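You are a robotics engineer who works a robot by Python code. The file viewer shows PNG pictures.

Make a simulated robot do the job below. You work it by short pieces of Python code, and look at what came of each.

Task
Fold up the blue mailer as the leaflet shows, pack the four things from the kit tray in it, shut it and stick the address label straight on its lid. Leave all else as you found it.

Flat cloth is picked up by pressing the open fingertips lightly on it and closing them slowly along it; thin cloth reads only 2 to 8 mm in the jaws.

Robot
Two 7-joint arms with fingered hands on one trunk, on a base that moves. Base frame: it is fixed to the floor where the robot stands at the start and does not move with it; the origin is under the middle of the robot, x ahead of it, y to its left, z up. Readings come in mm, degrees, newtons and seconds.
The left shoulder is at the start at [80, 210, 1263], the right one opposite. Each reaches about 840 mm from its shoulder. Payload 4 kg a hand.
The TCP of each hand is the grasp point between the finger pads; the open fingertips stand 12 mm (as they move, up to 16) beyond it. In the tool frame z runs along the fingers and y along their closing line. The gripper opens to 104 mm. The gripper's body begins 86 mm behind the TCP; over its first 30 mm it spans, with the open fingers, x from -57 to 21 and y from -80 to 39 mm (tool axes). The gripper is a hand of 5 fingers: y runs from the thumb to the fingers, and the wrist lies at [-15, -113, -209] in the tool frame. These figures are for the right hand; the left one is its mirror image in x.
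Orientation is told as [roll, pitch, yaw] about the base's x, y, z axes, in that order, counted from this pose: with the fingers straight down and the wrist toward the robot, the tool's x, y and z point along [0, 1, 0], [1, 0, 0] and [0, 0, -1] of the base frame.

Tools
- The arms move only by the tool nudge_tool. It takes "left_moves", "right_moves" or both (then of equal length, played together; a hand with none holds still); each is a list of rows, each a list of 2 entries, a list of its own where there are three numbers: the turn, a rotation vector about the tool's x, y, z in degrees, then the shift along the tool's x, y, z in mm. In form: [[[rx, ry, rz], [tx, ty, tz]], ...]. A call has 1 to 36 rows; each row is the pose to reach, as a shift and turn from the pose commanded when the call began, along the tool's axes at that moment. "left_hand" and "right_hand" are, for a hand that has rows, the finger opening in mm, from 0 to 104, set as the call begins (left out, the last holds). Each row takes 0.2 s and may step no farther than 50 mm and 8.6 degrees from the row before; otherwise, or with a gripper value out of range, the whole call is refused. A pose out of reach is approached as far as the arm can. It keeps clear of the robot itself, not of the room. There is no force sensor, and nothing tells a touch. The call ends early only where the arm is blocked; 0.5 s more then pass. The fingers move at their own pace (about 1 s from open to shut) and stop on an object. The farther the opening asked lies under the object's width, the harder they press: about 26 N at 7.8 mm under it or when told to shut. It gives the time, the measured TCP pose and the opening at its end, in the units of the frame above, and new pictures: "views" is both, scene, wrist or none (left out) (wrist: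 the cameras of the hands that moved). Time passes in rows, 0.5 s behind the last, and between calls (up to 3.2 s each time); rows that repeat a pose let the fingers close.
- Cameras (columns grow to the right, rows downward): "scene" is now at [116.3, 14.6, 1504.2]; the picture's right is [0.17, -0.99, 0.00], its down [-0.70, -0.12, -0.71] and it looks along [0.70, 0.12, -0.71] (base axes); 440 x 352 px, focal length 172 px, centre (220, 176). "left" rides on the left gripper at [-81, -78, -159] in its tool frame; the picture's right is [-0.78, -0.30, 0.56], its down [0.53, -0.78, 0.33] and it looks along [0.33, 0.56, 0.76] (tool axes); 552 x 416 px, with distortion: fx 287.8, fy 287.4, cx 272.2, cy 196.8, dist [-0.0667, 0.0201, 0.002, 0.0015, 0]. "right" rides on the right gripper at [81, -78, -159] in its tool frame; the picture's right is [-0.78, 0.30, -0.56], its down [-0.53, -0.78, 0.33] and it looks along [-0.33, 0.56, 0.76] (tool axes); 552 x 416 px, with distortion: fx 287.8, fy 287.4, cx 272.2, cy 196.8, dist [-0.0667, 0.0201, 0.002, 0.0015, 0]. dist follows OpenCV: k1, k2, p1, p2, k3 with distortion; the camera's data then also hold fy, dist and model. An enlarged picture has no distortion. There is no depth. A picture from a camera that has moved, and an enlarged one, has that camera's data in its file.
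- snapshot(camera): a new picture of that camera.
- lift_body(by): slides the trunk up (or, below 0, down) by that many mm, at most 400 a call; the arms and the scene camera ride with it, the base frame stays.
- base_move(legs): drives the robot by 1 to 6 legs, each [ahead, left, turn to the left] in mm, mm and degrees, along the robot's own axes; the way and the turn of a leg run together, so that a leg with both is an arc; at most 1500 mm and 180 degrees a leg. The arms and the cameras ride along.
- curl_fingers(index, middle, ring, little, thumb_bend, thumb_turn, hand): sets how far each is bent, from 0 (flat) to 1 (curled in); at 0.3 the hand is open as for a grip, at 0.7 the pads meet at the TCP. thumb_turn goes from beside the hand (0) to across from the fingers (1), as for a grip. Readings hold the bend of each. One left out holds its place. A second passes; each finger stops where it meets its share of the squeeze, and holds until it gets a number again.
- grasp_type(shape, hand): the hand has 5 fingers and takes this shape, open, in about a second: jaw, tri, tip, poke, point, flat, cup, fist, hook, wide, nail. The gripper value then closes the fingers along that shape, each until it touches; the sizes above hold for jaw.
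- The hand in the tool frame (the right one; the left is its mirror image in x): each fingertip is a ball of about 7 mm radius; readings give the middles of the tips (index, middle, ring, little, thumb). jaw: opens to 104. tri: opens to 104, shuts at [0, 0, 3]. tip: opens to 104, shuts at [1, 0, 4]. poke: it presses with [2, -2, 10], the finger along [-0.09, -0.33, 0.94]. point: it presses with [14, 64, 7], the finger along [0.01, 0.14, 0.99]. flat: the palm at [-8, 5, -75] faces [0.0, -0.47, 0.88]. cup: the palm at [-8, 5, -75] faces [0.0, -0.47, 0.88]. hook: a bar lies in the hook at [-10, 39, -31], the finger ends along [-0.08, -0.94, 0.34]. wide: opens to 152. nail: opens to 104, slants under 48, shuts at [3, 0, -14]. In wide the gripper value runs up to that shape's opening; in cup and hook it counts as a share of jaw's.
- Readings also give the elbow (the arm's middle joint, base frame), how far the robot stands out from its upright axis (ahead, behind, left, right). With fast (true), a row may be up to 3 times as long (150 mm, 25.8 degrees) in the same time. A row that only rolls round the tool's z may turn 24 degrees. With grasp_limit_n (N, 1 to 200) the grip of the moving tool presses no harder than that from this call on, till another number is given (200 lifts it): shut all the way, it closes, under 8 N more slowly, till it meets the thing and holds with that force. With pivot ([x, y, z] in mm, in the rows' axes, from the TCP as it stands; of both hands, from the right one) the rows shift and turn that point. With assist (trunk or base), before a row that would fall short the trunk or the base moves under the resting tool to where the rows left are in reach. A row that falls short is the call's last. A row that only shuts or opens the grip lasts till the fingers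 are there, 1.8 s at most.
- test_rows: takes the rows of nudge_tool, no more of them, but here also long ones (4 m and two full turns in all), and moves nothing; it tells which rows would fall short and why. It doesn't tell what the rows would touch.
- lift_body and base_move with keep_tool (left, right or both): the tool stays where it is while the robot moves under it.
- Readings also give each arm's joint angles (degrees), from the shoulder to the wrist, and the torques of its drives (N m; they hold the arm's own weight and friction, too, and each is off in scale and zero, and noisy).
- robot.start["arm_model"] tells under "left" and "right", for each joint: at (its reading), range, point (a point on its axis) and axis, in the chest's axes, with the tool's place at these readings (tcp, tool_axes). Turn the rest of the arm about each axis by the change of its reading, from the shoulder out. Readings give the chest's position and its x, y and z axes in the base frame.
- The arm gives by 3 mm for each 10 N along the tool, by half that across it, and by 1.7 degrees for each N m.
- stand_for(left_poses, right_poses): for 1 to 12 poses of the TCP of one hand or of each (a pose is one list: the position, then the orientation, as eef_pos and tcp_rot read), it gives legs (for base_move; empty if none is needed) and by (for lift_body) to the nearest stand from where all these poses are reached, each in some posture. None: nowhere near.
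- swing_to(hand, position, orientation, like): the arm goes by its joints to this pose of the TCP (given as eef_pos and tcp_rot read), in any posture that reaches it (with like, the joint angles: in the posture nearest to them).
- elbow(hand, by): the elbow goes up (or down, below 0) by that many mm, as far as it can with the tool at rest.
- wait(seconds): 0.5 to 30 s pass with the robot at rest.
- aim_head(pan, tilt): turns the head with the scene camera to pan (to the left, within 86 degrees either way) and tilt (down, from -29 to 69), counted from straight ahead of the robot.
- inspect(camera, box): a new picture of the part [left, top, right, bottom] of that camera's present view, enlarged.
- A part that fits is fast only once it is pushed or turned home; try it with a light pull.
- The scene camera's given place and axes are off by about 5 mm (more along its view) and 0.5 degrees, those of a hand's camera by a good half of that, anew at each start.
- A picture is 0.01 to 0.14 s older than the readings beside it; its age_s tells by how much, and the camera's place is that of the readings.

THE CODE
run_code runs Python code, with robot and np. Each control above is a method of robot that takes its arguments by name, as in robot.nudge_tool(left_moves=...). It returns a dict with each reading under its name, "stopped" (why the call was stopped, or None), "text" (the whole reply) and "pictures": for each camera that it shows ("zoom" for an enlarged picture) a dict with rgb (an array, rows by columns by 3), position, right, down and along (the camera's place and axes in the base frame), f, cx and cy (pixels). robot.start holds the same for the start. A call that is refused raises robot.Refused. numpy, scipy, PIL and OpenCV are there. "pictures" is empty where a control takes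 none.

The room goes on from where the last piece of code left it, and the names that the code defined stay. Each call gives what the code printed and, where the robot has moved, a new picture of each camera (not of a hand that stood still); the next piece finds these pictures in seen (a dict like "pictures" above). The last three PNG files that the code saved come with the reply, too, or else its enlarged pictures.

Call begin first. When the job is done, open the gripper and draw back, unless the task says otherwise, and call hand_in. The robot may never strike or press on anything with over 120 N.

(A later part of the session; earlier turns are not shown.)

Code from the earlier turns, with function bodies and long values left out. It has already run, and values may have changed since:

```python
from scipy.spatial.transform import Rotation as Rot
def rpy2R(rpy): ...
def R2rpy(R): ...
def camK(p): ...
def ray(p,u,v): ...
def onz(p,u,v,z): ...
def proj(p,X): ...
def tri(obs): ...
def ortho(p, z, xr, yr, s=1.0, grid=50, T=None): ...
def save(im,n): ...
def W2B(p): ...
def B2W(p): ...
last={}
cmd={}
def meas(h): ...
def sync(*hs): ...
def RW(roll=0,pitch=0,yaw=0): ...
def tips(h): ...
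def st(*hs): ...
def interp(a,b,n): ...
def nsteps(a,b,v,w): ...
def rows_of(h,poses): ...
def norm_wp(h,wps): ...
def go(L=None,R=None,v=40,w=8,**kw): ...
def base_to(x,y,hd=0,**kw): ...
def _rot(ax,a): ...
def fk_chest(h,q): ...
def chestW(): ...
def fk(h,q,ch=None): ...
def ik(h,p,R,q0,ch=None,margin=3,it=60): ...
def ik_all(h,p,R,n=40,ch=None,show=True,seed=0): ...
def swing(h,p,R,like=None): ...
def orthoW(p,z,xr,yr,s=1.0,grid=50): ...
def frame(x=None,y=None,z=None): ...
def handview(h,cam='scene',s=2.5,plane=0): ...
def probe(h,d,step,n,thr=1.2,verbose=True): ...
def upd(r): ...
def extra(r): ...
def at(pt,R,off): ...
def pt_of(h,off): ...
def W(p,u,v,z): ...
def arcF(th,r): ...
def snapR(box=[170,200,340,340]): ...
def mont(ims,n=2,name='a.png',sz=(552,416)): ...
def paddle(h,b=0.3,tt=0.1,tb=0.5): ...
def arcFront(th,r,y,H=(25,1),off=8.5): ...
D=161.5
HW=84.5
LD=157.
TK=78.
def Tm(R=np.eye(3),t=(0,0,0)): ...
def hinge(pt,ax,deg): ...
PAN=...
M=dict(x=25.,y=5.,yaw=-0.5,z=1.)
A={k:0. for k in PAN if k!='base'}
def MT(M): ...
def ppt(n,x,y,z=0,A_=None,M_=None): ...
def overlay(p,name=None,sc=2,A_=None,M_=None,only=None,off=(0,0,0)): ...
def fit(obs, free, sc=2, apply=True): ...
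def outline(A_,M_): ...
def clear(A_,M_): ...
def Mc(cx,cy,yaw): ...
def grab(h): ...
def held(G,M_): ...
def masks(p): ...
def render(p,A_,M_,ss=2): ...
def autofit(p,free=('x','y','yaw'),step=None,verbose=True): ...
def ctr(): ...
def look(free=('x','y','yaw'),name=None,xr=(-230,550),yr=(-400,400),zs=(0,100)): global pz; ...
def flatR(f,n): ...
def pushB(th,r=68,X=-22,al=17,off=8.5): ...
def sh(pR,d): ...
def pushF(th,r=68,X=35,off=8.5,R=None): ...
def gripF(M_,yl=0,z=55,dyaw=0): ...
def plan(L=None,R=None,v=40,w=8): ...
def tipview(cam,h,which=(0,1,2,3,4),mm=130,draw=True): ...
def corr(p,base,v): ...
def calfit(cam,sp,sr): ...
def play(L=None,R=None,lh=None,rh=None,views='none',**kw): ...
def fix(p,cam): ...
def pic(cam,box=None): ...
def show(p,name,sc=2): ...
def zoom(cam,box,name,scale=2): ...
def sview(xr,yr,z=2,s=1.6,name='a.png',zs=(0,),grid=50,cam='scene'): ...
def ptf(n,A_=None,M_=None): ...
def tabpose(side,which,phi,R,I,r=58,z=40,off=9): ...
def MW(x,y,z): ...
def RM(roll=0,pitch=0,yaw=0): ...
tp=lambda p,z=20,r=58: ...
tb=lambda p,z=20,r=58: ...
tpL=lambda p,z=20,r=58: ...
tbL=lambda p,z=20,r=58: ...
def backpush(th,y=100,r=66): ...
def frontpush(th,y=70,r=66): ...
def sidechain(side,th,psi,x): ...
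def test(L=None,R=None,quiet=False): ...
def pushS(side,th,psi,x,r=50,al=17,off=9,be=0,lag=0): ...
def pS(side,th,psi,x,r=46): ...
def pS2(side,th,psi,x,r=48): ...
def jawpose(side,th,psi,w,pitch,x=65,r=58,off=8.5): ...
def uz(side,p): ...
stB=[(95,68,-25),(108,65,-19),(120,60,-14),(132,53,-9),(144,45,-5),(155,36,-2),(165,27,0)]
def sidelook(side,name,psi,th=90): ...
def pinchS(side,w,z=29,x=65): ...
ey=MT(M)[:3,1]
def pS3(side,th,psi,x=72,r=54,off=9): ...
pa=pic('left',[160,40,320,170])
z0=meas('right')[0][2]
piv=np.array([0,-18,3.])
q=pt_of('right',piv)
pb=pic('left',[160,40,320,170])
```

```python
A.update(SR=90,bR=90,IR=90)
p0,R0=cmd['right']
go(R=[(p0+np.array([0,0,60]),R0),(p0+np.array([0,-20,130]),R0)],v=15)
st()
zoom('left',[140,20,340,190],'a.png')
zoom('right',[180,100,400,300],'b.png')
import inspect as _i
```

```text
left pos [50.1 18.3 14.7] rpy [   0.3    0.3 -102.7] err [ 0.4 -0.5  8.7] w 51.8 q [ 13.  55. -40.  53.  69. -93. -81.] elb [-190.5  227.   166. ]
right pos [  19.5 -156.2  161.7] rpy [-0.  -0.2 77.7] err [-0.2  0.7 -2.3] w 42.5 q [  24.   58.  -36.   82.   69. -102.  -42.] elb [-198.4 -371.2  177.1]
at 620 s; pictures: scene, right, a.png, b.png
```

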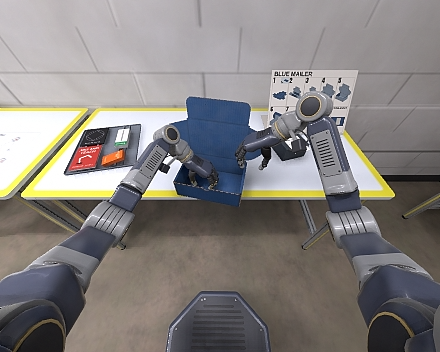

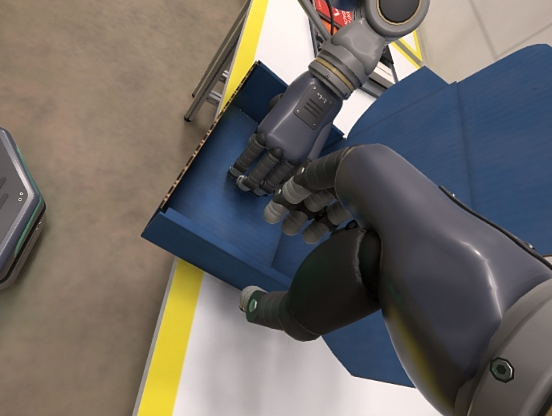

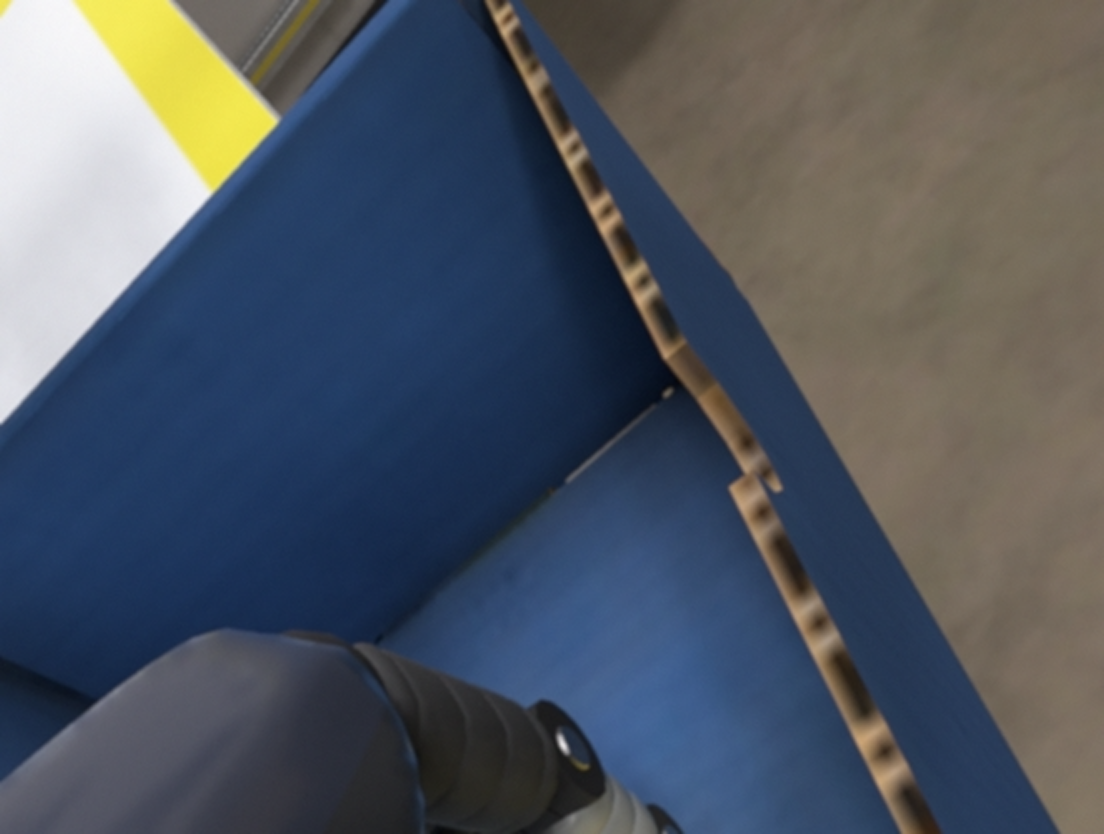

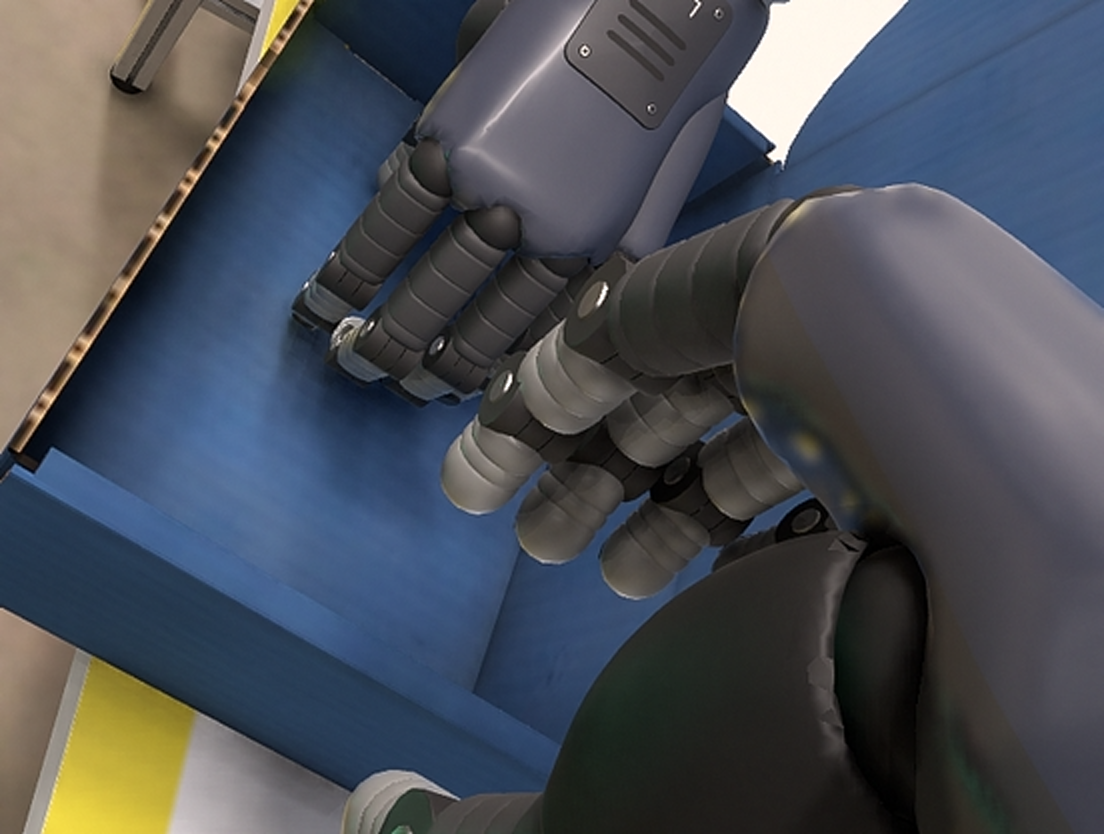

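```python
p0,R0=cmd['left']
go(L=[(p0+np.array([0,0,20]),R0)],v=4)
go(L=[(p0+np.array([0,0,130]),R0),(p0+np.array([0,170,200]),R0)],R=[None,(cmd['right'][0]+np.array([0,-50,40]),None)],v=20)
st()
look(free=('x','y','yaw','lid'),name='a.png',xr=(-80,250),yr=(-260,260),zs=(0,320))
zoom('scene',[265,60,360,140],'b.png')
print(M,A)
```

```text
left pos [ 49.8 189.1 203.4] rpy [   0.     0.  -102.7] err [ 0.1  0.2 -2.6] w 54.7 q [  37.   83.  -58.   51.  102. -109.  -82.] elb [-187.4  352.7  303. ]
right pos [  18.8 -207.3  202.2] rpy [ 0.  -0.2 77.6] err [-0.9 -0.4 -1.8] w 42.5 q [  34.   67.  -41.   81.   81. -103.  -42.] elb [-201.5 -420.9  218.6]
{'x': -17.2, 'y': -3.8, 'yaw': -12.6, 'lid': 1.9}
{'x': -17.15341973411121, 'y': -3.834584674176564, 'yaw': -12.623851587430218, 'z': 2} {'F': 90, 'B': 85.5011582776807, 'lid': 1.8786214101722005, 'tuck': 0.0, 'tFL': 90, 'tBL': 90, 'SL': 90, 'bL': 90, 'IL': 90, 'dL': 0.0, 'tFR': 83, 'tBR': 88, 'SR': 90, 'bR': 90, 'IR': 90, 'dR': 0.0}
at 626 s; pictures: scene, right, left, a.png, b.png
```

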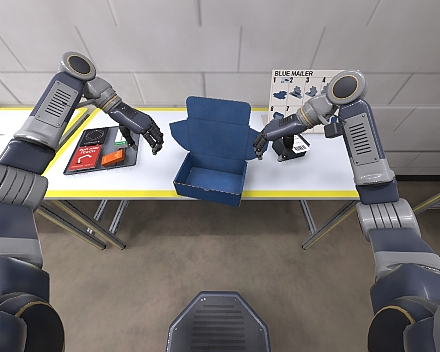

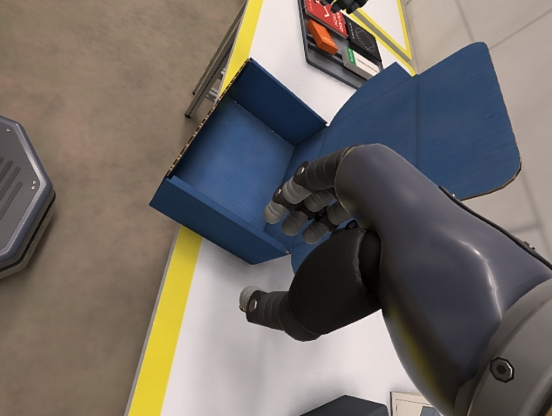

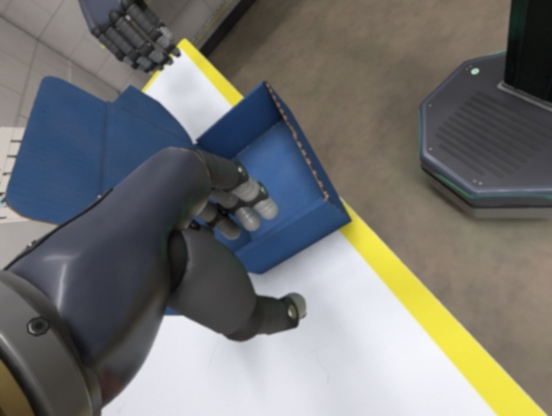

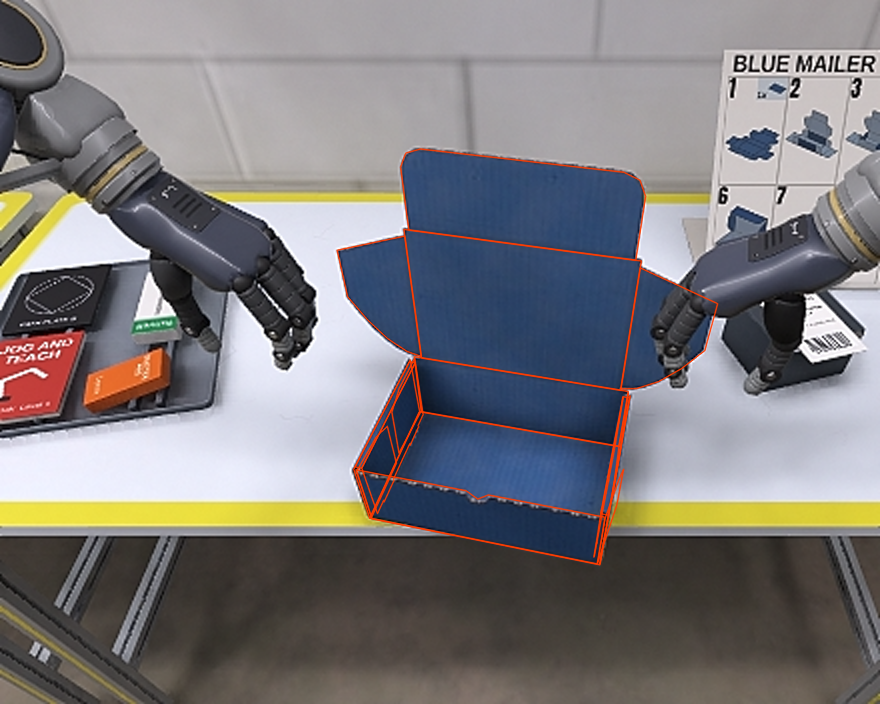

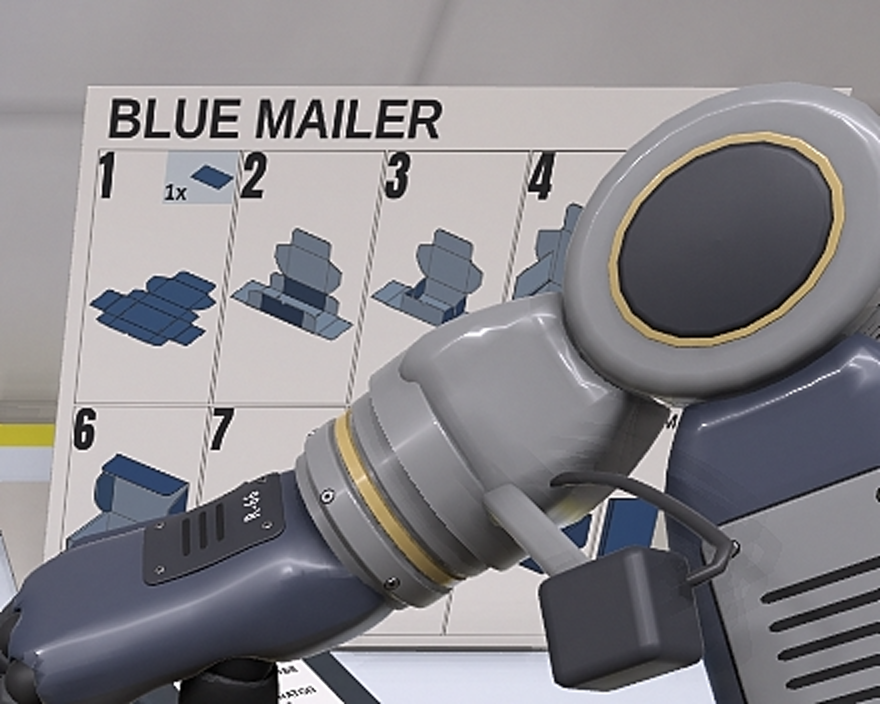

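```python
print({k:PAN[k] for k in ('lid','tuck','dL')}, D,HW,LD,TK)
pl=pinchS('L',14,48,62); pr=pinchS('R',14,48,62)
up=np.array([0,0,85.])
ok=test(L=[sh(pl,up),pl],R=[sh(pr,up),pr])
if ok:
    go(L=[sh(pl,up)],R=[sh(pr,up)],v=25,lh=45,rh=45)
    go(L=[pl],R=[pr],v=12)
st()
look(free=('x','y','yaw'),name='a.png',xr=(-80,250),yr=(-260,260),zs=(0,320))
```

```text
{'lid': ('B', (246.0, 0, 0), (0, -1, 0), [(246.0, -113.5), (403.0, -113.5), (403.0, 113.5), (246.0, 113.5)]), 'tuck': ('lid', (403.0, 0, 0), (0, -1, 0), [(403.0, -108.5), (463.0, -108.5), (476.0, -102), (481.0, -88), (481.0, 88), (476.0, 102), (463.0, 108.5), (403.0, 108.5)]), 'dL': ('lid', (0, 113.5, 0), (1, 0, 0), [(248.0, 113.5), (252.0, 130), (266.0, 151), (288.0, 171), (315.0, 189), (370.0, 189), (396.0, 113.5)])} 161.5 84.5 157.0 78.0
left hand would fall short: row 1, 2 (row 1: joint 3, 5, 6 at its end (1 is at the shoulder); short by 55.0 mm and 49.0 degrees; no clear posture reaches the last pose from here; it does with the base 100.0 mm ahead and 0.0 to the left; it does with the tool turned by [-1.0, -15.0, 0.0] degrees about the base axes; with assist the robot looks for a place from which the rows are in reach)
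left pos [ 49.8 189.1 203.4] rpy [   0.     0.  -102.7] err [ 0.1  0.2 -2.6] w 54.7 q [  37.   83.  -58.   51.  102. -109.  -82.] elb [-187.4  352.7  303. ]
right pos [  18.8 -207.3  202.2] rpy [ 0.  -0.2 77.6] err [-0.9 -0.4 -1.8] w 42.5 q [  34.   67.  -41.   81.   81. -103.  -42.] elb [-201.5 -420.9  218.6]
{'x': -17.2, 'y': -4.1, 'yaw': -12.5}
at 626 s; pictures: scene, a.png
```

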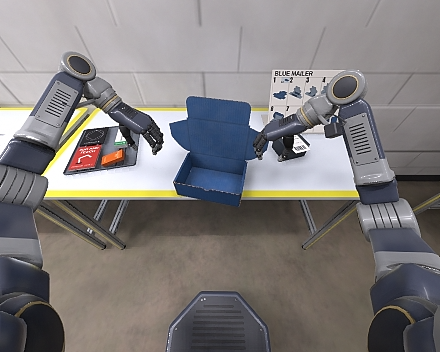

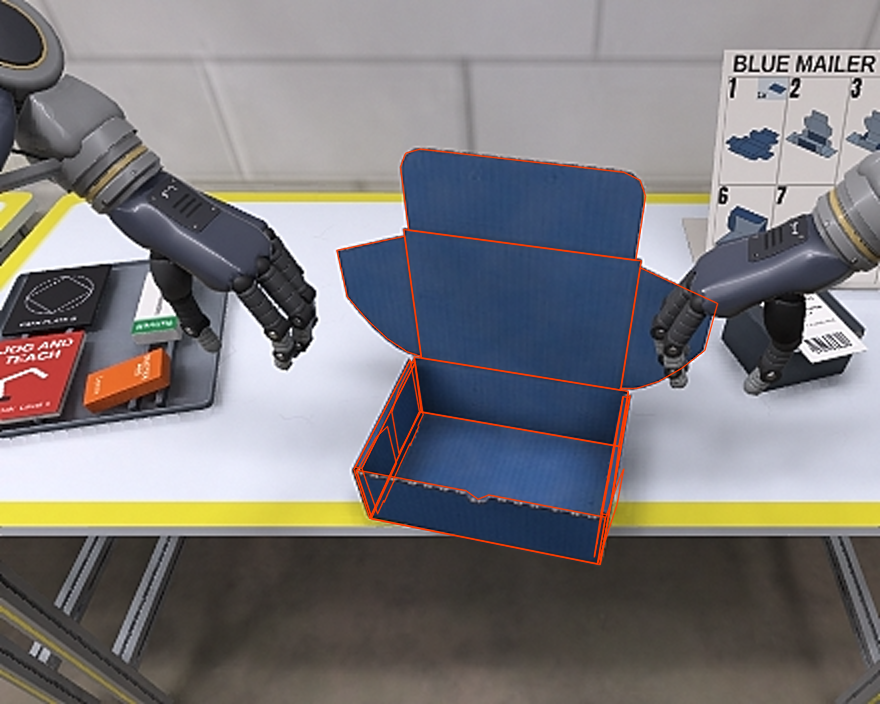

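```python
r=upd(robot.lift_body(by=90,keep_tool='both')); print(r['stopped']); sync(); st()
base_to(-410,0,keep_tool='both'); st()
pl=pinchS('L',14,48,62); pr=pinchS('R',14,48,62)
M1=dict(x=35,y=15,yaw=0,z=2)
def inM(M_,f):
    Mo=dict(M); M.update(M_)
    try: return f()
    finally: M.update(Mo)
pl1=inM(M1,lambda:pinchS('L',14,48,62)); pr1=inM(M1,lambda:pinchS('R',14,48,62))
ok=test(L=[sh(pl,up),pl,pl1,sh(pl1,up)],R=[sh(pr,up),pr,pr1,sh(pr1,up)])
look(free=('x','y','yaw'),name='a.png',xr=(-80,250),yr=(-260,260),zs=(0,320))
```

```text
None
left pos [ 49.4 190.3 202.4] rpy [   0.    -0.1 -102.7] err [0. 0. 0.] w 54.7 q [  38.   74.  -62.   52.   98. -102.  -88.] elb [-202.6  354.5  345.9]
right pos [  19.1 -207.1  201.7] rpy [ 0.1 -0.2 77.6] err [0. 0. 0.] w 42.5 q [ 37.  56. -47.  82.  75. -96. -50.] elb [-235.  -415.9  257.7]
base [-408.6   -1.7] 0.09999999999999787 None
left pos [ 48.5 189.6 203.5] rpy [   0.     0.  -102.7] err [0. 0. 0.] w 54.7 q [ 48.  65. -64.  82.  97. -99. -71.] elb [-165.9  417.7  303.6]
right pos [  18.2 -208.8  202.2] rpy [ 0.1 -0.2 77.6] err [0. 0. 0.] w 42.5 q [  52.   46.  -47.   99.   76. -106.  -50.] elb [-218.2 -384.6  217. ]
every row is in reach
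{'x': -17.1, 'y': -4.1, 'yaw': -12.4}
at 632 s; pictures: scene, a.png
```

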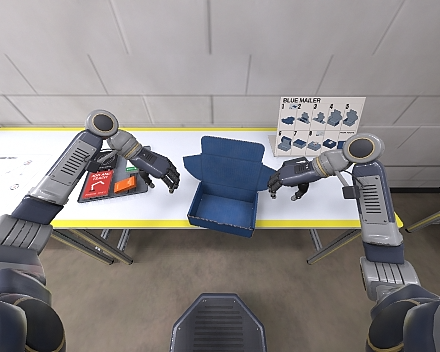

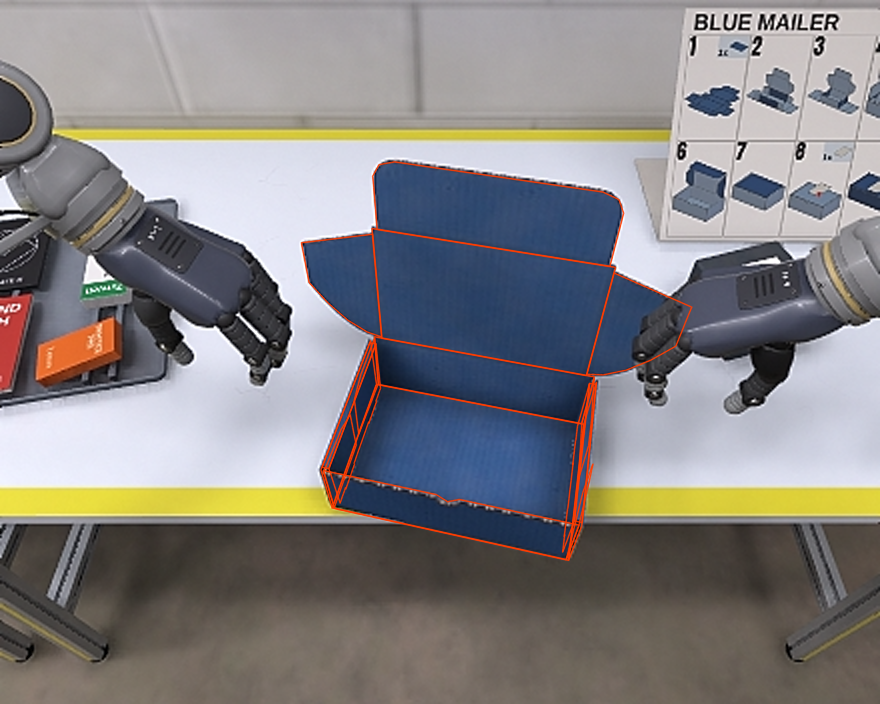

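```python
pl=pinchS('L',14,48,62); pr=pinchS('R',14,48,62)
go(L=[sh(pl,up)],R=[sh(pr,up)],v=25,lh=45,rh=45)
go(L=[pl],R=[pr],v=12)
go(L=[None]*6,R=[None]*6,lh=2,rh=2,grasp_limit_n=14); st()
M0=dict(M); Ls=[];Rs=[]
for t in np.linspace(0,1,9)[1:]:
    Mi={k:M0[k]+(M1[k]-M0[k])*t for k in M1}
    Ls.append(inM(Mi,lambda:pinchS('L',14,49,62))); Rs.append(inM(Mi,lambda:pinchS('R',14,49,62)))
go(L=Ls,R=Rs,v=8,w=2); st(); M.update(M1)
go(L=[None]*3,R=[None]*3,lh=40,rh=40)
go(L=[sh(cmd['left'],up),sh(cmd['left'],[0,60,120])],R=[sh(cmd['right'],up),sh(cmd['right'],[0,-60,120])],v=20)
look(free=('x','y','yaw','lid'),name='a.png',xr=(-80,250),yr=(-260,260),zs=(0,320))
```

```text
left pos [132.8 228.   48.2] rpy [   0.     0.  -102.7] err [ 63.9 129.7   0.2] w 0.1 q [  34.   61.  -67.   40.   91.  -89. -103.] elb [-125.7  368.9  290.9]
right pos [ -54.2 -223.6   47. ] rpy [ 0.1 -0.2 77.6] err [-72.2 -90.4  -1. ] w 0.1 q [ 91.  27. -84. 102.  64. -94. -73.] elb [-355.5 -342.5  172.4]
left pos [ 93.5 248.8  48.4] rpy [  0.2  -0.1 -90.2] err [ -3.5 115.3  -0.6] w 0.1 q [ 49.  54. -68.  60.  86. -86. -88.] elb [-192.2  401.   257.1]
right pos [-100.5 -152.7   49.2] rpy [-0.4 -0.1 90.2] err [-197.5  -49.2    0.2] w 0.1 q [  96.   26. -102.  110.   62.  -92.  -72.] elb [-366.  -341.1  175.1]
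{'x': -16.6, 'y': -3.6, 'yaw': -12.6, 'lid': 2.0}
at 650 s; pictures: scene, right, left, a.png
```

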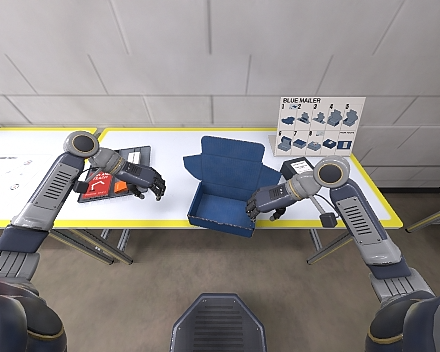

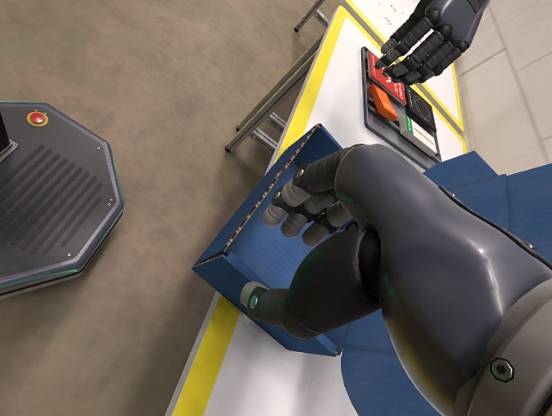

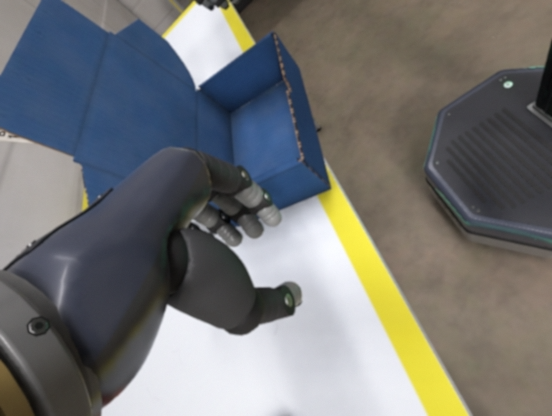

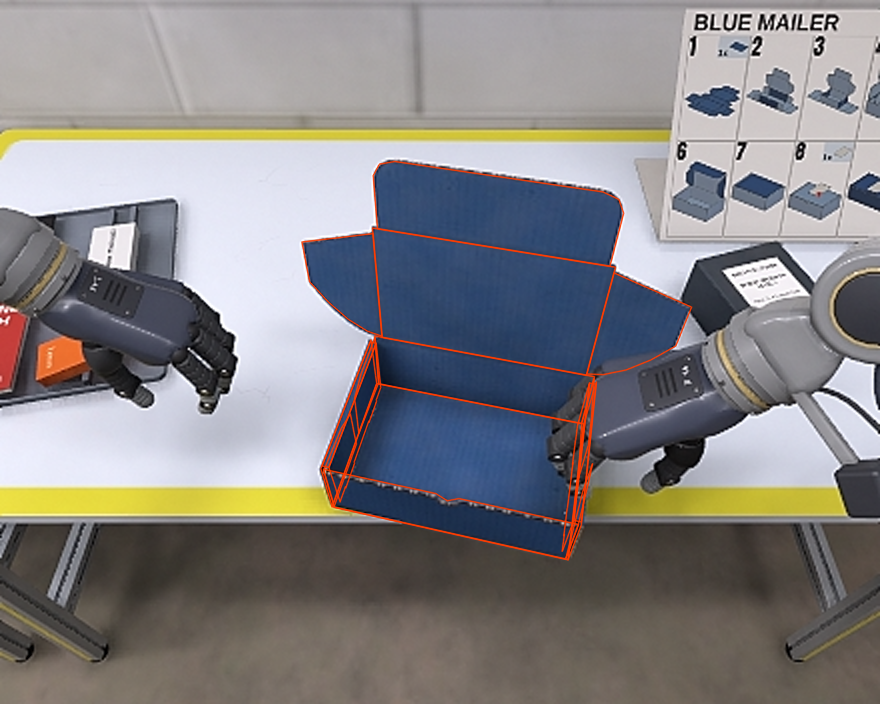

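```python
import types,dis
G=globals(); used={}
def names(co):
    s=set(i.argval for i in dis.get_instructions(co) if i.opname=='LOAD_GLOBAL')
    for c in co.co_consts:
        if isinstance(c,types.CodeType): s|=names(c)
    return s
for k,v in list(G.items()):
    if isinstance(v,types.FunctionType) and v.__globals__ is G:
        for n in names(v.__code__):
            if n in G and not isinstance(G[n],(types.FunctionType,types.ModuleType)) and not callable(G[n]): used.setdefault(n,[]).append(k)
for n,v in used.items(): print(n,v[:6])
print([k for k,v in G.items() if isinstance(v,types.FunctionType) and v.__globals__ is G])
```

```text
R0 ['rpy2R', 'R2rpy']
Rw ['W2B', 'B2W', 'meas', 'chestW', 'swing']
Ow ['W2B', 'B2W']
last ['meas', 'tips', 'st', 'base_to', 'chestW', 'ik_all']
cmd ['sync', 'st', 'rows_of', 'play', 'norm_wp', 'plan']
robot ['play', 'test', 'base_to', 'swing', 'handview', 'snapR']
TH ['base_to']
AMn ['fk_chest', 'ik', 'ik_all']
_known ['extra']
Hn ['arcF']
PAN ['ptf', 'overlay', 'outline', 'render']
A ['ptf', 'fit', 'gripF', 'autofit', 'sidechain', 'sidelook']
SCL ['ptf', 'sidechain']
M ['ptf', 'fit', 'grab', 'autofit', 'pushB', 'pushF']
OBS ['clear']
D ['Mc', 'ctr', 'pushB', 'tabpose']
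pz ['look']
ft ['flatR']
nt ['flatR']
MR ['pushB', 'pushS', 'pS3']
ML ['pushF', 'pushS', 'pS3']
CAL ['tipview', 'calfit']
CV ['fix']
RtF ['tp']
IR_ ['tp', 'tb']
IL_ ['tpL', 'tbL', 'backpush', 'frontpush']
Rb ['backpush']
Rf ['frontpush']
['zoom', 'rpy2R', 'R2rpy', 'camK', 'ray', 'onz', 'proj', 'tri', 'ortho', 'save', 'W2B', 'B2W', 'upd', 'meas', 'sync', 'RW', 'tips', 'st', 'interp', 'nsteps', 'rows_of', 'play', 'norm_wp', 'plan', 'go', 'test', 'base_to', '_rot', 'fk_chest', 'chestW', 'fk', 'ik', 'ik_all', 'swing', 'orthoW', 'frame', 'handview', 'sh', 'probe', 'extra', '_upd0', 'at', 'pt_of', 'W', 'arcF', 'snapR', 'mont', 'sview', 'paddle', 'arcFront', 'Tm', 'hinge', 'MT', 'ptf', 'ppt', 'overlay', 'fit', 'outline', 'clear', 'Mc', 'gripF', 'grab', 'held', 'masks', 'render', 'autofit', 'ctr', 'look', 'flatR', 'pushB', 'pushF', 'tipview', 'corr', 'calfit', '_play0', 'fix', 'pic', 'show', 'tabpose', 'MW', 'RM', 'tp', 'tb', 'tpL', 'tbL', 'backpush', 'frontpush', 'sidechain', 'pushS', 'pS', 'pS2', 'jawpose', 'uz', 'sidelook', 'pinchS', 'pS3', 'f', 'inM', 'names']
at 650 s; pictures: none, as the robot has not moved
```

```python
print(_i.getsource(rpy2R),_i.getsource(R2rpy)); print(R0)
R0=np.array([[0,1,0],[1,0,0],[0,0,-1.]])
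_CONST={k:np.array(G[k]).copy() for k in ('R0','Rw','Ow','TH','SCL','D','ft','nt','MR','ML','IR_','IL_')}
_go0=go
def go(L=None,R=None,v=40,w=8,**kw):
    for k,x in _CONST.items(): assert np.array_equal(np.array(G[k]),x),k
    for h,wp in (('left',L),('right',R)):
        if wp: assert np.linalg.norm(meas(h)[0]-cmd[h][0])<25,('off',h)
    return _go0(L,R,v,w,**kw)
sync(); st()
for h in ('left','right'):
    p_,R_=meas(h); print(h,np.round((tips(h)-p_)@R_,1))
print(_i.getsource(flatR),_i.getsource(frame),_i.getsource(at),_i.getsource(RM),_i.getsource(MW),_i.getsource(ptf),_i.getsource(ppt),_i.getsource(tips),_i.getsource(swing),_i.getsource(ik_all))
```

```text
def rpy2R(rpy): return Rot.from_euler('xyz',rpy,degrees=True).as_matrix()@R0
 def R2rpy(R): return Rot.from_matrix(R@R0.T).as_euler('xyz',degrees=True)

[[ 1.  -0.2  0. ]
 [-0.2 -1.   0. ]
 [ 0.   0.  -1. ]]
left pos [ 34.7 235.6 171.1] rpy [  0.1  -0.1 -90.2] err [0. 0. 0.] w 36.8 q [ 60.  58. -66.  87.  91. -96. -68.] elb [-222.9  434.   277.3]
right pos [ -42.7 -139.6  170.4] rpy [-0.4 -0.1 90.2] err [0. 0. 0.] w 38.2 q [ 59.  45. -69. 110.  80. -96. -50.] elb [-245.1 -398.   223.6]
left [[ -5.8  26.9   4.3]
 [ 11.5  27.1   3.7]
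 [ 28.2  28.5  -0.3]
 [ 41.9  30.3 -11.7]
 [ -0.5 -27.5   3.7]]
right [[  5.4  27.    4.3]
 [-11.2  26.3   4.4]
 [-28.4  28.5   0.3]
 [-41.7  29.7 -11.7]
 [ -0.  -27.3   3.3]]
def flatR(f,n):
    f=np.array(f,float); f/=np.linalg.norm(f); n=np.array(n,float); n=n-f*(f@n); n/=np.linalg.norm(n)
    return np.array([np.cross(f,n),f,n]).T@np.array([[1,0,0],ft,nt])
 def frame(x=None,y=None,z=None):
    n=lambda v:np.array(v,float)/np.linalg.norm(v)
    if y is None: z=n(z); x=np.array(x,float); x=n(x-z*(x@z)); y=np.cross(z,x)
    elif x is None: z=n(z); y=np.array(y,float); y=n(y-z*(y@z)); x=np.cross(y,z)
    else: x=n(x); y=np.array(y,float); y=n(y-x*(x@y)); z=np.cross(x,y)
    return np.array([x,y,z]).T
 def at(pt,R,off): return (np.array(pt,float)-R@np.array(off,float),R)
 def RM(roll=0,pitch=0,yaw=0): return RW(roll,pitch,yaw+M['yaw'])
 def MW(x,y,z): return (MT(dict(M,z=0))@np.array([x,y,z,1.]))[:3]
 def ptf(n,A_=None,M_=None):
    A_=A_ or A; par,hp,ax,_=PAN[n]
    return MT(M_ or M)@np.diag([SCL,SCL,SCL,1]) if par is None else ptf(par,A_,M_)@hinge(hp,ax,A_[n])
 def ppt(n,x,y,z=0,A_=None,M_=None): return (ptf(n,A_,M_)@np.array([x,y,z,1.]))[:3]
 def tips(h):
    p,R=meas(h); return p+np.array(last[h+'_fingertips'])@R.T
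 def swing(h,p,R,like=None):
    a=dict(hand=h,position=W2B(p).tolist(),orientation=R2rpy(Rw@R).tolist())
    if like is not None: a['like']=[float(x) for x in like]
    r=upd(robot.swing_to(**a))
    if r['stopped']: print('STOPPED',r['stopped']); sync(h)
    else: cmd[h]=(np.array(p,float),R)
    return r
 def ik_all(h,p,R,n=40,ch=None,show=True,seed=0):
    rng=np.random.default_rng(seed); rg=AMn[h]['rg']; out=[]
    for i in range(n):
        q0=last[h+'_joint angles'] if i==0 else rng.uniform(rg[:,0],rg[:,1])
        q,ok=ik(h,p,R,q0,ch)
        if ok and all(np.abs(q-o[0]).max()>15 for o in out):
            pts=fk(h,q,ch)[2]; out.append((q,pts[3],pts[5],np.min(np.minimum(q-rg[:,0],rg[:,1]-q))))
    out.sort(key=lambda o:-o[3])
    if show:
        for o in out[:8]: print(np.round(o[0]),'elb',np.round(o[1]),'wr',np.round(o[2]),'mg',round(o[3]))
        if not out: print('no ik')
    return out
at 650 s; pictures: none, as the robot has not moved
```

```python
pl=pinchS('L',14,48,62); pr=pinchS('R',14,48,62)
assert test(L=[sh(pl,up),pl],R=[sh(pr,up),pr])
go(L=[sh(pl,up)],R=[sh(pr,up)],v=25,lh=45,rh=45); st()
assert all(np.linalg.norm(meas(h)[0]-cmd[h][0])<5 for h in cmd)
go(L=[pl],R=[pr],v=12); st()
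look(free=('x','y','yaw'),name='a.png',xr=(-80,250),yr=(-260,260),zs=(0,320))
```

```text
every row is in reach
left pos [ 69.6  98.5 130.8] rpy [  -0.1   -0.2 -102.4] err [-0.1 -0.  -2.2] w 43.1 q [ 36.  59. -69.  76.  89. -87. -69.] elb [-135.1  371.1  280.6]
right pos [  17.9 -132.8  132. ] rpy [ 0.1 -0.1 77.3] err [-0.2  0.  -1. ] w 43.3 q [ 54.  44. -69. 100.  72. -86. -45.] elb [-228.8 -383.1  218.1]
left pos [70.  99.  45.3] rpy [  -0.1   -0.2 -102.4] err [ 0.3  0.5 -2.7] w 43.1 q [ 35.  52. -73.  68.  85. -80. -79.] elb [-152.   356.5  250.4]
right pos [  18.3 -133.6   47.2] rpy [ 0.1 -0.1 77.3] err [ 0.2 -0.8 -0.8] w 43.3 q [ 59.  35. -76.  92.  65. -79. -57.] elb [-263.3 -359.3  190.7]
{'x': -16.8, 'y': -3.5, 'yaw': -12.6}
at 655 s; pictures: scene, right, left, a.png
```

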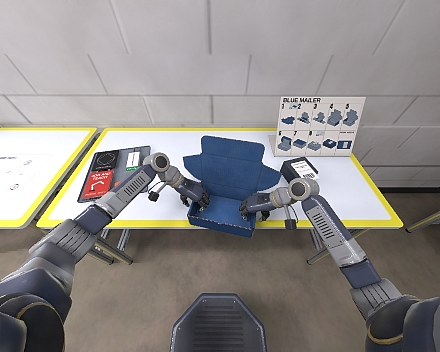

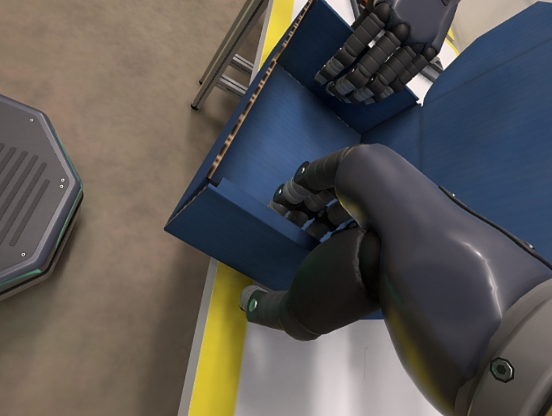

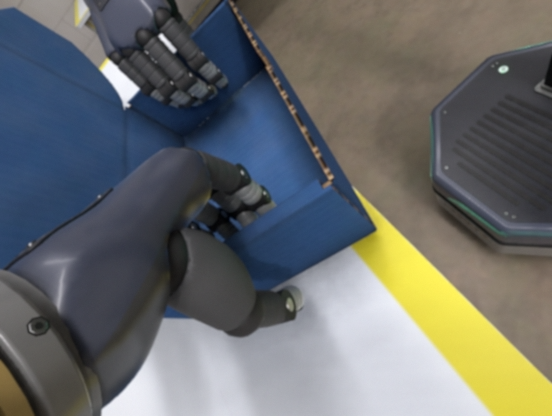

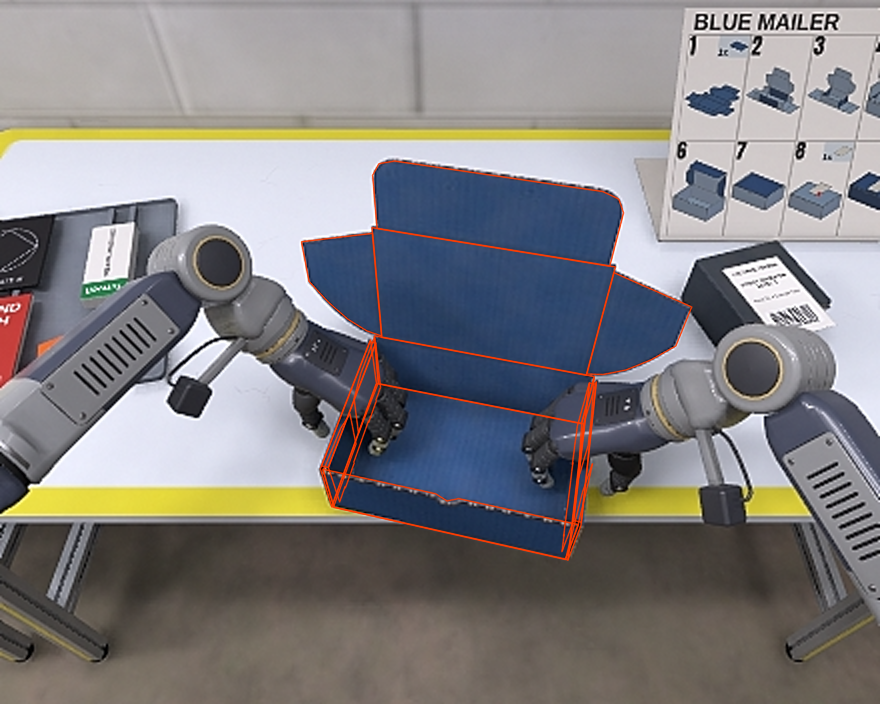

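```python
go(L=[None]*6,R=[None]*6,lh=2,rh=2,grasp_limit_n=14); st()
Ma=dict(M); Ls=[];Rs=[]
for t_ in np.linspace(0,1,9)[1:]:
    Mi={k:Ma[k]+(M1[k]-Ma[k])*t_ for k in M1}
    Ls.append(inM(Mi,lambda:pinchS('L',14,50,62))); Rs.append(inM(Mi,lambda:pinchS('R',14,50,62)))
go(L=Ls,R=Rs,v=8,w=2); st(); M.update(M1)
go(L=[None]*3,R=[None]*3,lh=40,rh=40)
go(L=[sh(cmd['left'],up),sh(cmd['left'],[-50,90,120])],R=[sh(cmd['right'],up),sh(cmd['right'],[-50,-90,120])],v=20)
look(free=('x','y','yaw','lid'),name='a.png',xr=(-30,300),yr=(-260,260),zs=(0,320))
```

```text
left pos [69.9 98.7 45.6] rpy [   0.1    0.  -102.8] err [ 0.2  0.2 -2.4] w 3.1 q [ 35.  52. -73.  68.  85. -80. -79.] elb [-151.4  360.   251.8]
right pos [  18.2 -133.    47.1] rpy [ 0.   0.  77.8] err [ 0.1 -0.2 -0.9] w 0.2 q [ 59.  35. -76.  92.  65. -79. -57.] elb [-263.1 -364.2  190.5]
left pos [ 97.5 133.1  48.1] rpy [ -0.2   0.  -90.1] err [ 0.5 -0.4 -1.9] w 3.2 q [ 39.  52. -71.  67.  83. -77. -73.] elb [-162.4  370.2  248.3]
right pos [  98.3 -103.8   48.8] rpy [ 0.4  0.1 90.5] err [ 1.3 -0.3 -1.2] w 0.3 q [ 34.  50. -67.  66.  79. -77. -70.] elb [-157.3 -350.   239.6]
{'x': 36.7, 'y': 13.8, 'yaw': -0.1, 'lid': 2.6}
at 666 s; pictures: scene, right, left, a.png
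```

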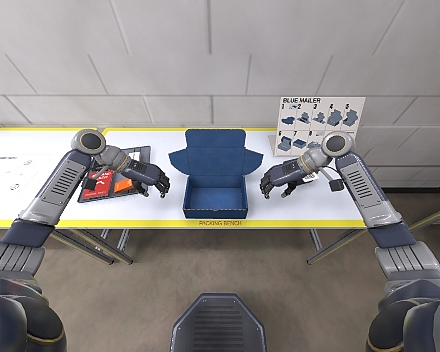

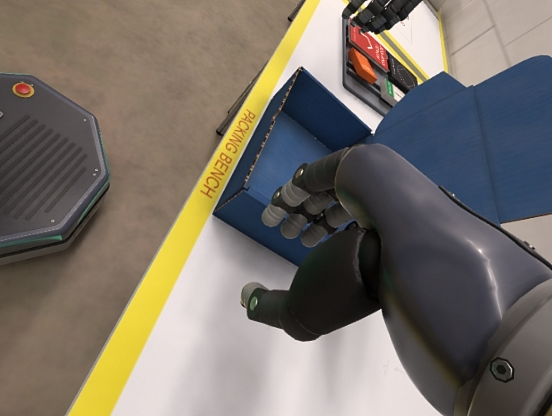

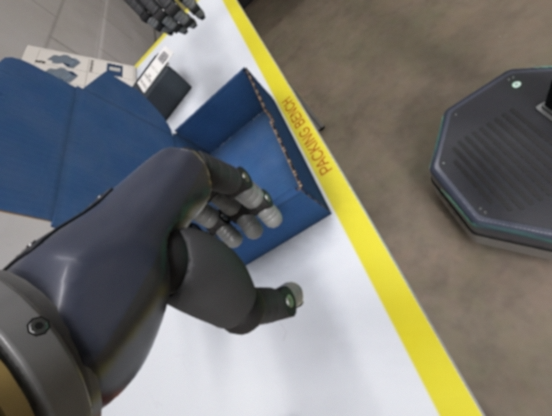

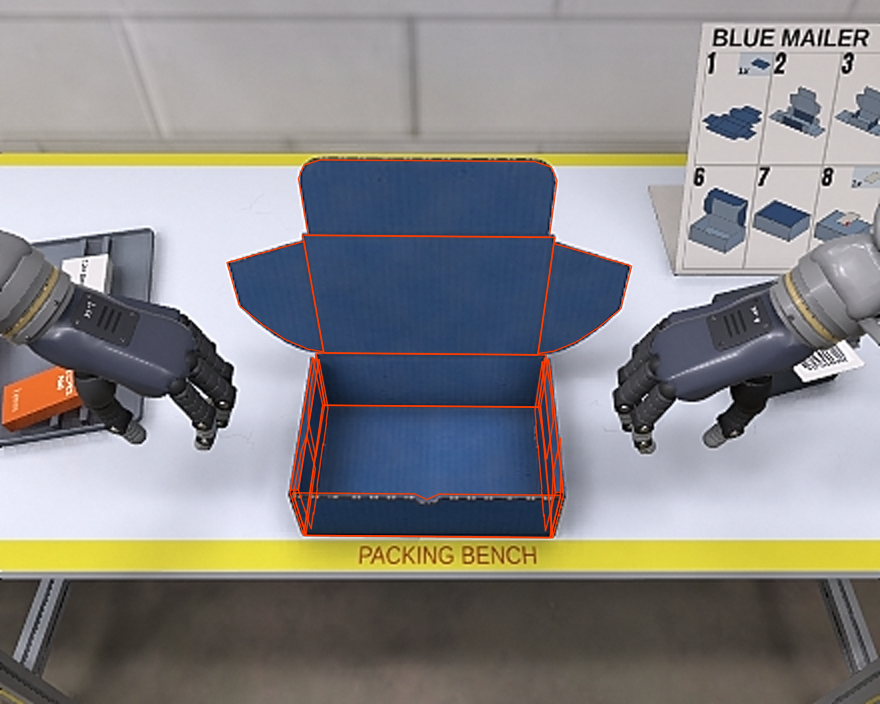

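```python
zoom('scene',[178,168,254,226],'a.png')
zoom('right',[200,50,390,190],'b.png')
zoom('scene',[275,92,370,160],'c.png')
```

```text
at 666 s; pictures: a.png, b.png, c.png
```

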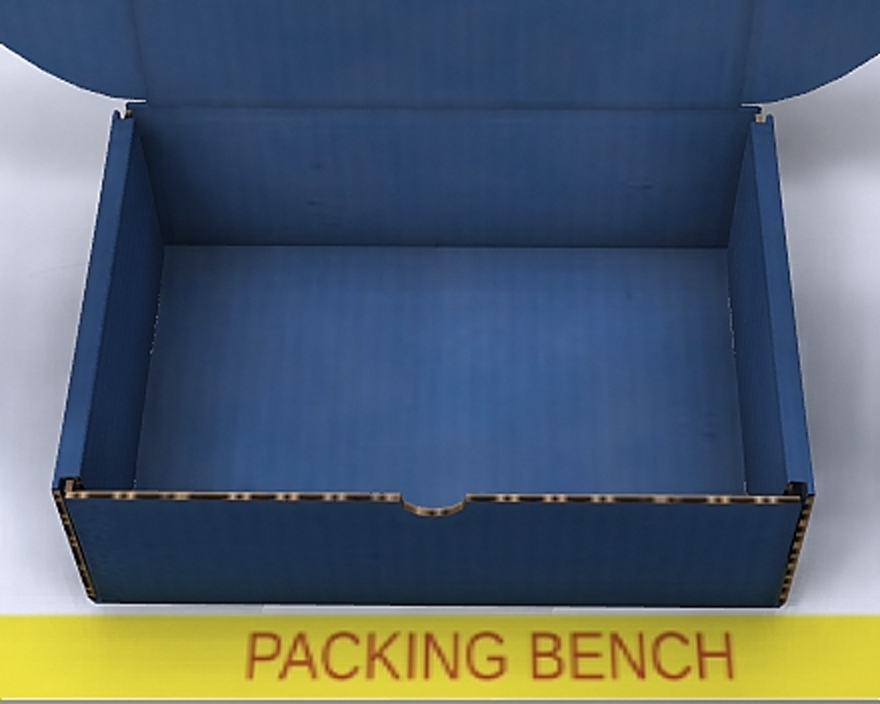

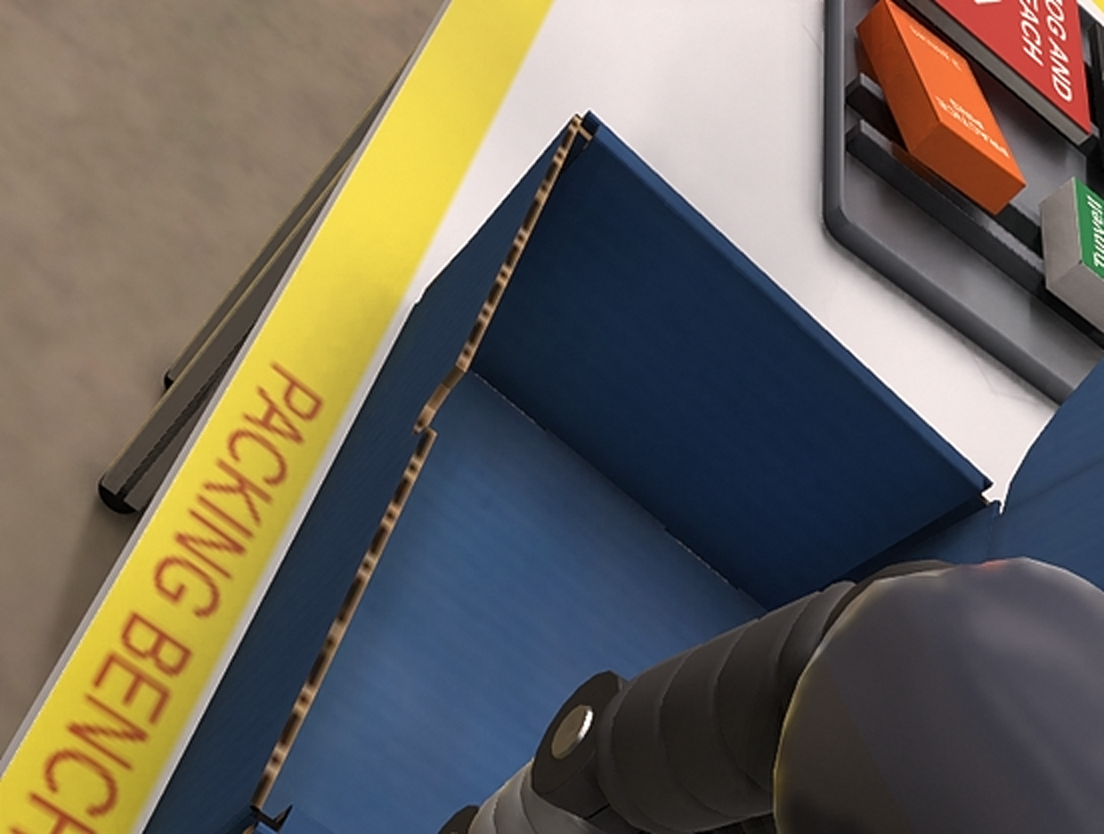

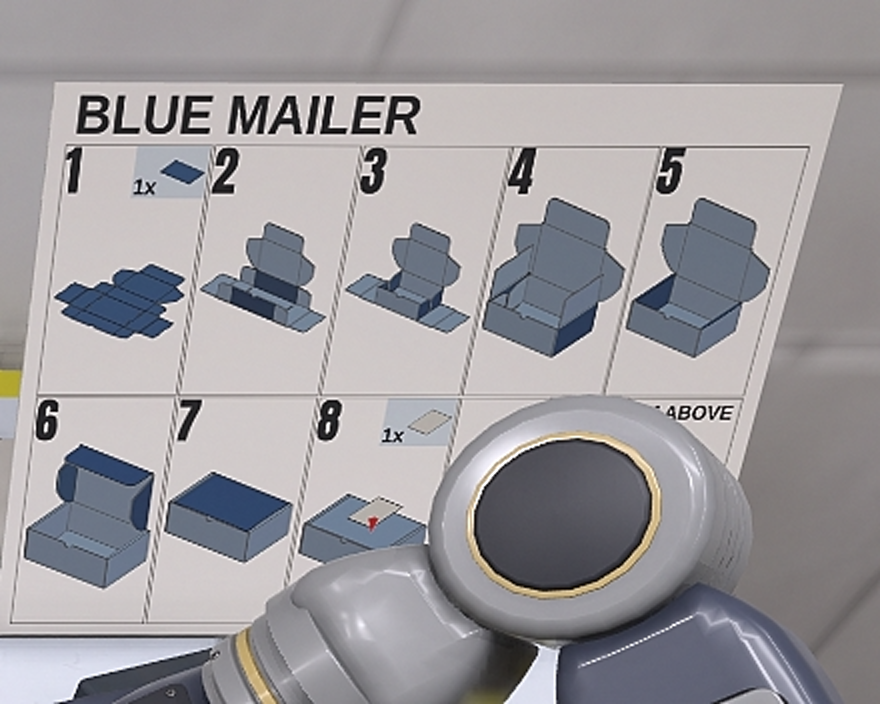

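```python
def flapfing(side,phi,rot,s=50,d=48,gap=8.5,lid=None,w=104):
    sg=1 if side=='L' else -1
    A_=dict(A); A_['d'+side]=phi
    if lid is not None: A_['lid']=lid
    pt=ppt('d'+side,246+s,sg*(113.5+d),-gap,A_)
    a=np.radians(rot); Rz=Rot.from_euler('z',M['yaw'],degrees=True).as_matrix()
    R=Rz@frame(y=[np.cos(a),sg*np.sin(a),0],z=[np.sin(a),-sg*np.cos(a),0])
    return at(pt,R,[11*sg,w/2+7,4])
holdR=(MW(62,-8,6),RM(0,0,90))
wL=[flapfing('L',0,-10,d=120,gap=22),flapfing('L',0,-10,gap=22)]+[flapfing('L',ph,-10+0.3*ph) for ph in range(0,111,10)]
for w_ in wL: print(w_[0],R2rpy(w_[1]))
pre=sh(wL[0],[-30,30,40])
test(L=[pre]+wL); test(R=[sh(holdR,[0,0,130]),holdR])
ik_all('left',*wL[1])
```

```text
[169.3 258.4 144.9] [-90.    0.  -10.1]
[169.2 187.3 144.9] [-90.    0.  -10.1]
[155.8 187.3 145.3] [-90.    0.  -10.1]
[146.8 185.1 145.6] [-90.    0.   -7.1]
[137.9 181.3 145.9] [-90.    0.   -4.1]
[129.5 176.1 146.2] [-90.    0.   -1.1]
[121.7 169.5 146.4] [-90.    0.    1.9]
[114.8 161.6 146.6] [-90.    0.    4.9]
[108.9 152.5 146.8] [-90.    0.    7.9]
[104.4 142.6 147. ] [-90.    0.   10.9]
[101.3 131.9 147.1] [-90.    0.   13.9]
[ 99.7 120.8 147.2] [-90.    0.   16.9]
[ 99.8 109.4 147.2] [-90.    0.   19.9]
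[101.4  98.1 147.2] [-90.    0.   22.9]
every row is in reach
every row is in reach
[ 39.  45. -46.  32. 126. -79. -20.] elb [-186.  347.  217.] wr [ 94. 413. 130.] mg 30
[ 32.  41. -19.  32. 105. -85. -18.] elb [-179.  311.  203.] wr [ 94. 413. 130.] mg 30
[  44.   60. -108.   32.   10.   73.  144.] elb [-155.  406.  298.] wr [ 94. 413. 130.] mg 28
[ 43.  48. -62.  32. 141. -76. -23.] elb [-185.  368.  232.] wr [ 94. 413. 130.] mg 23
[  10.   46.   53.   32.   48. -100.  -21.] elb [-125.  230.  223.] wr [ 94. 413. 130.] mg 15
[   9.   48.   61.   32. -139.  101.  157.] elb [-117.  224.  231.] wr [ 94. 413. 130.] mg 14
[  39.   67. -134.   32. -141.  -76.  -43.] elb [-124.  399.  337.] wr [ 94. 413. 130.] mg 13
[   7.   50.   71.   32.   32. -103.  -25.] elb [-107.  219.  242.] wr [ 94. 413. 130.] mg 12
at 666 s; pictures: scene
```

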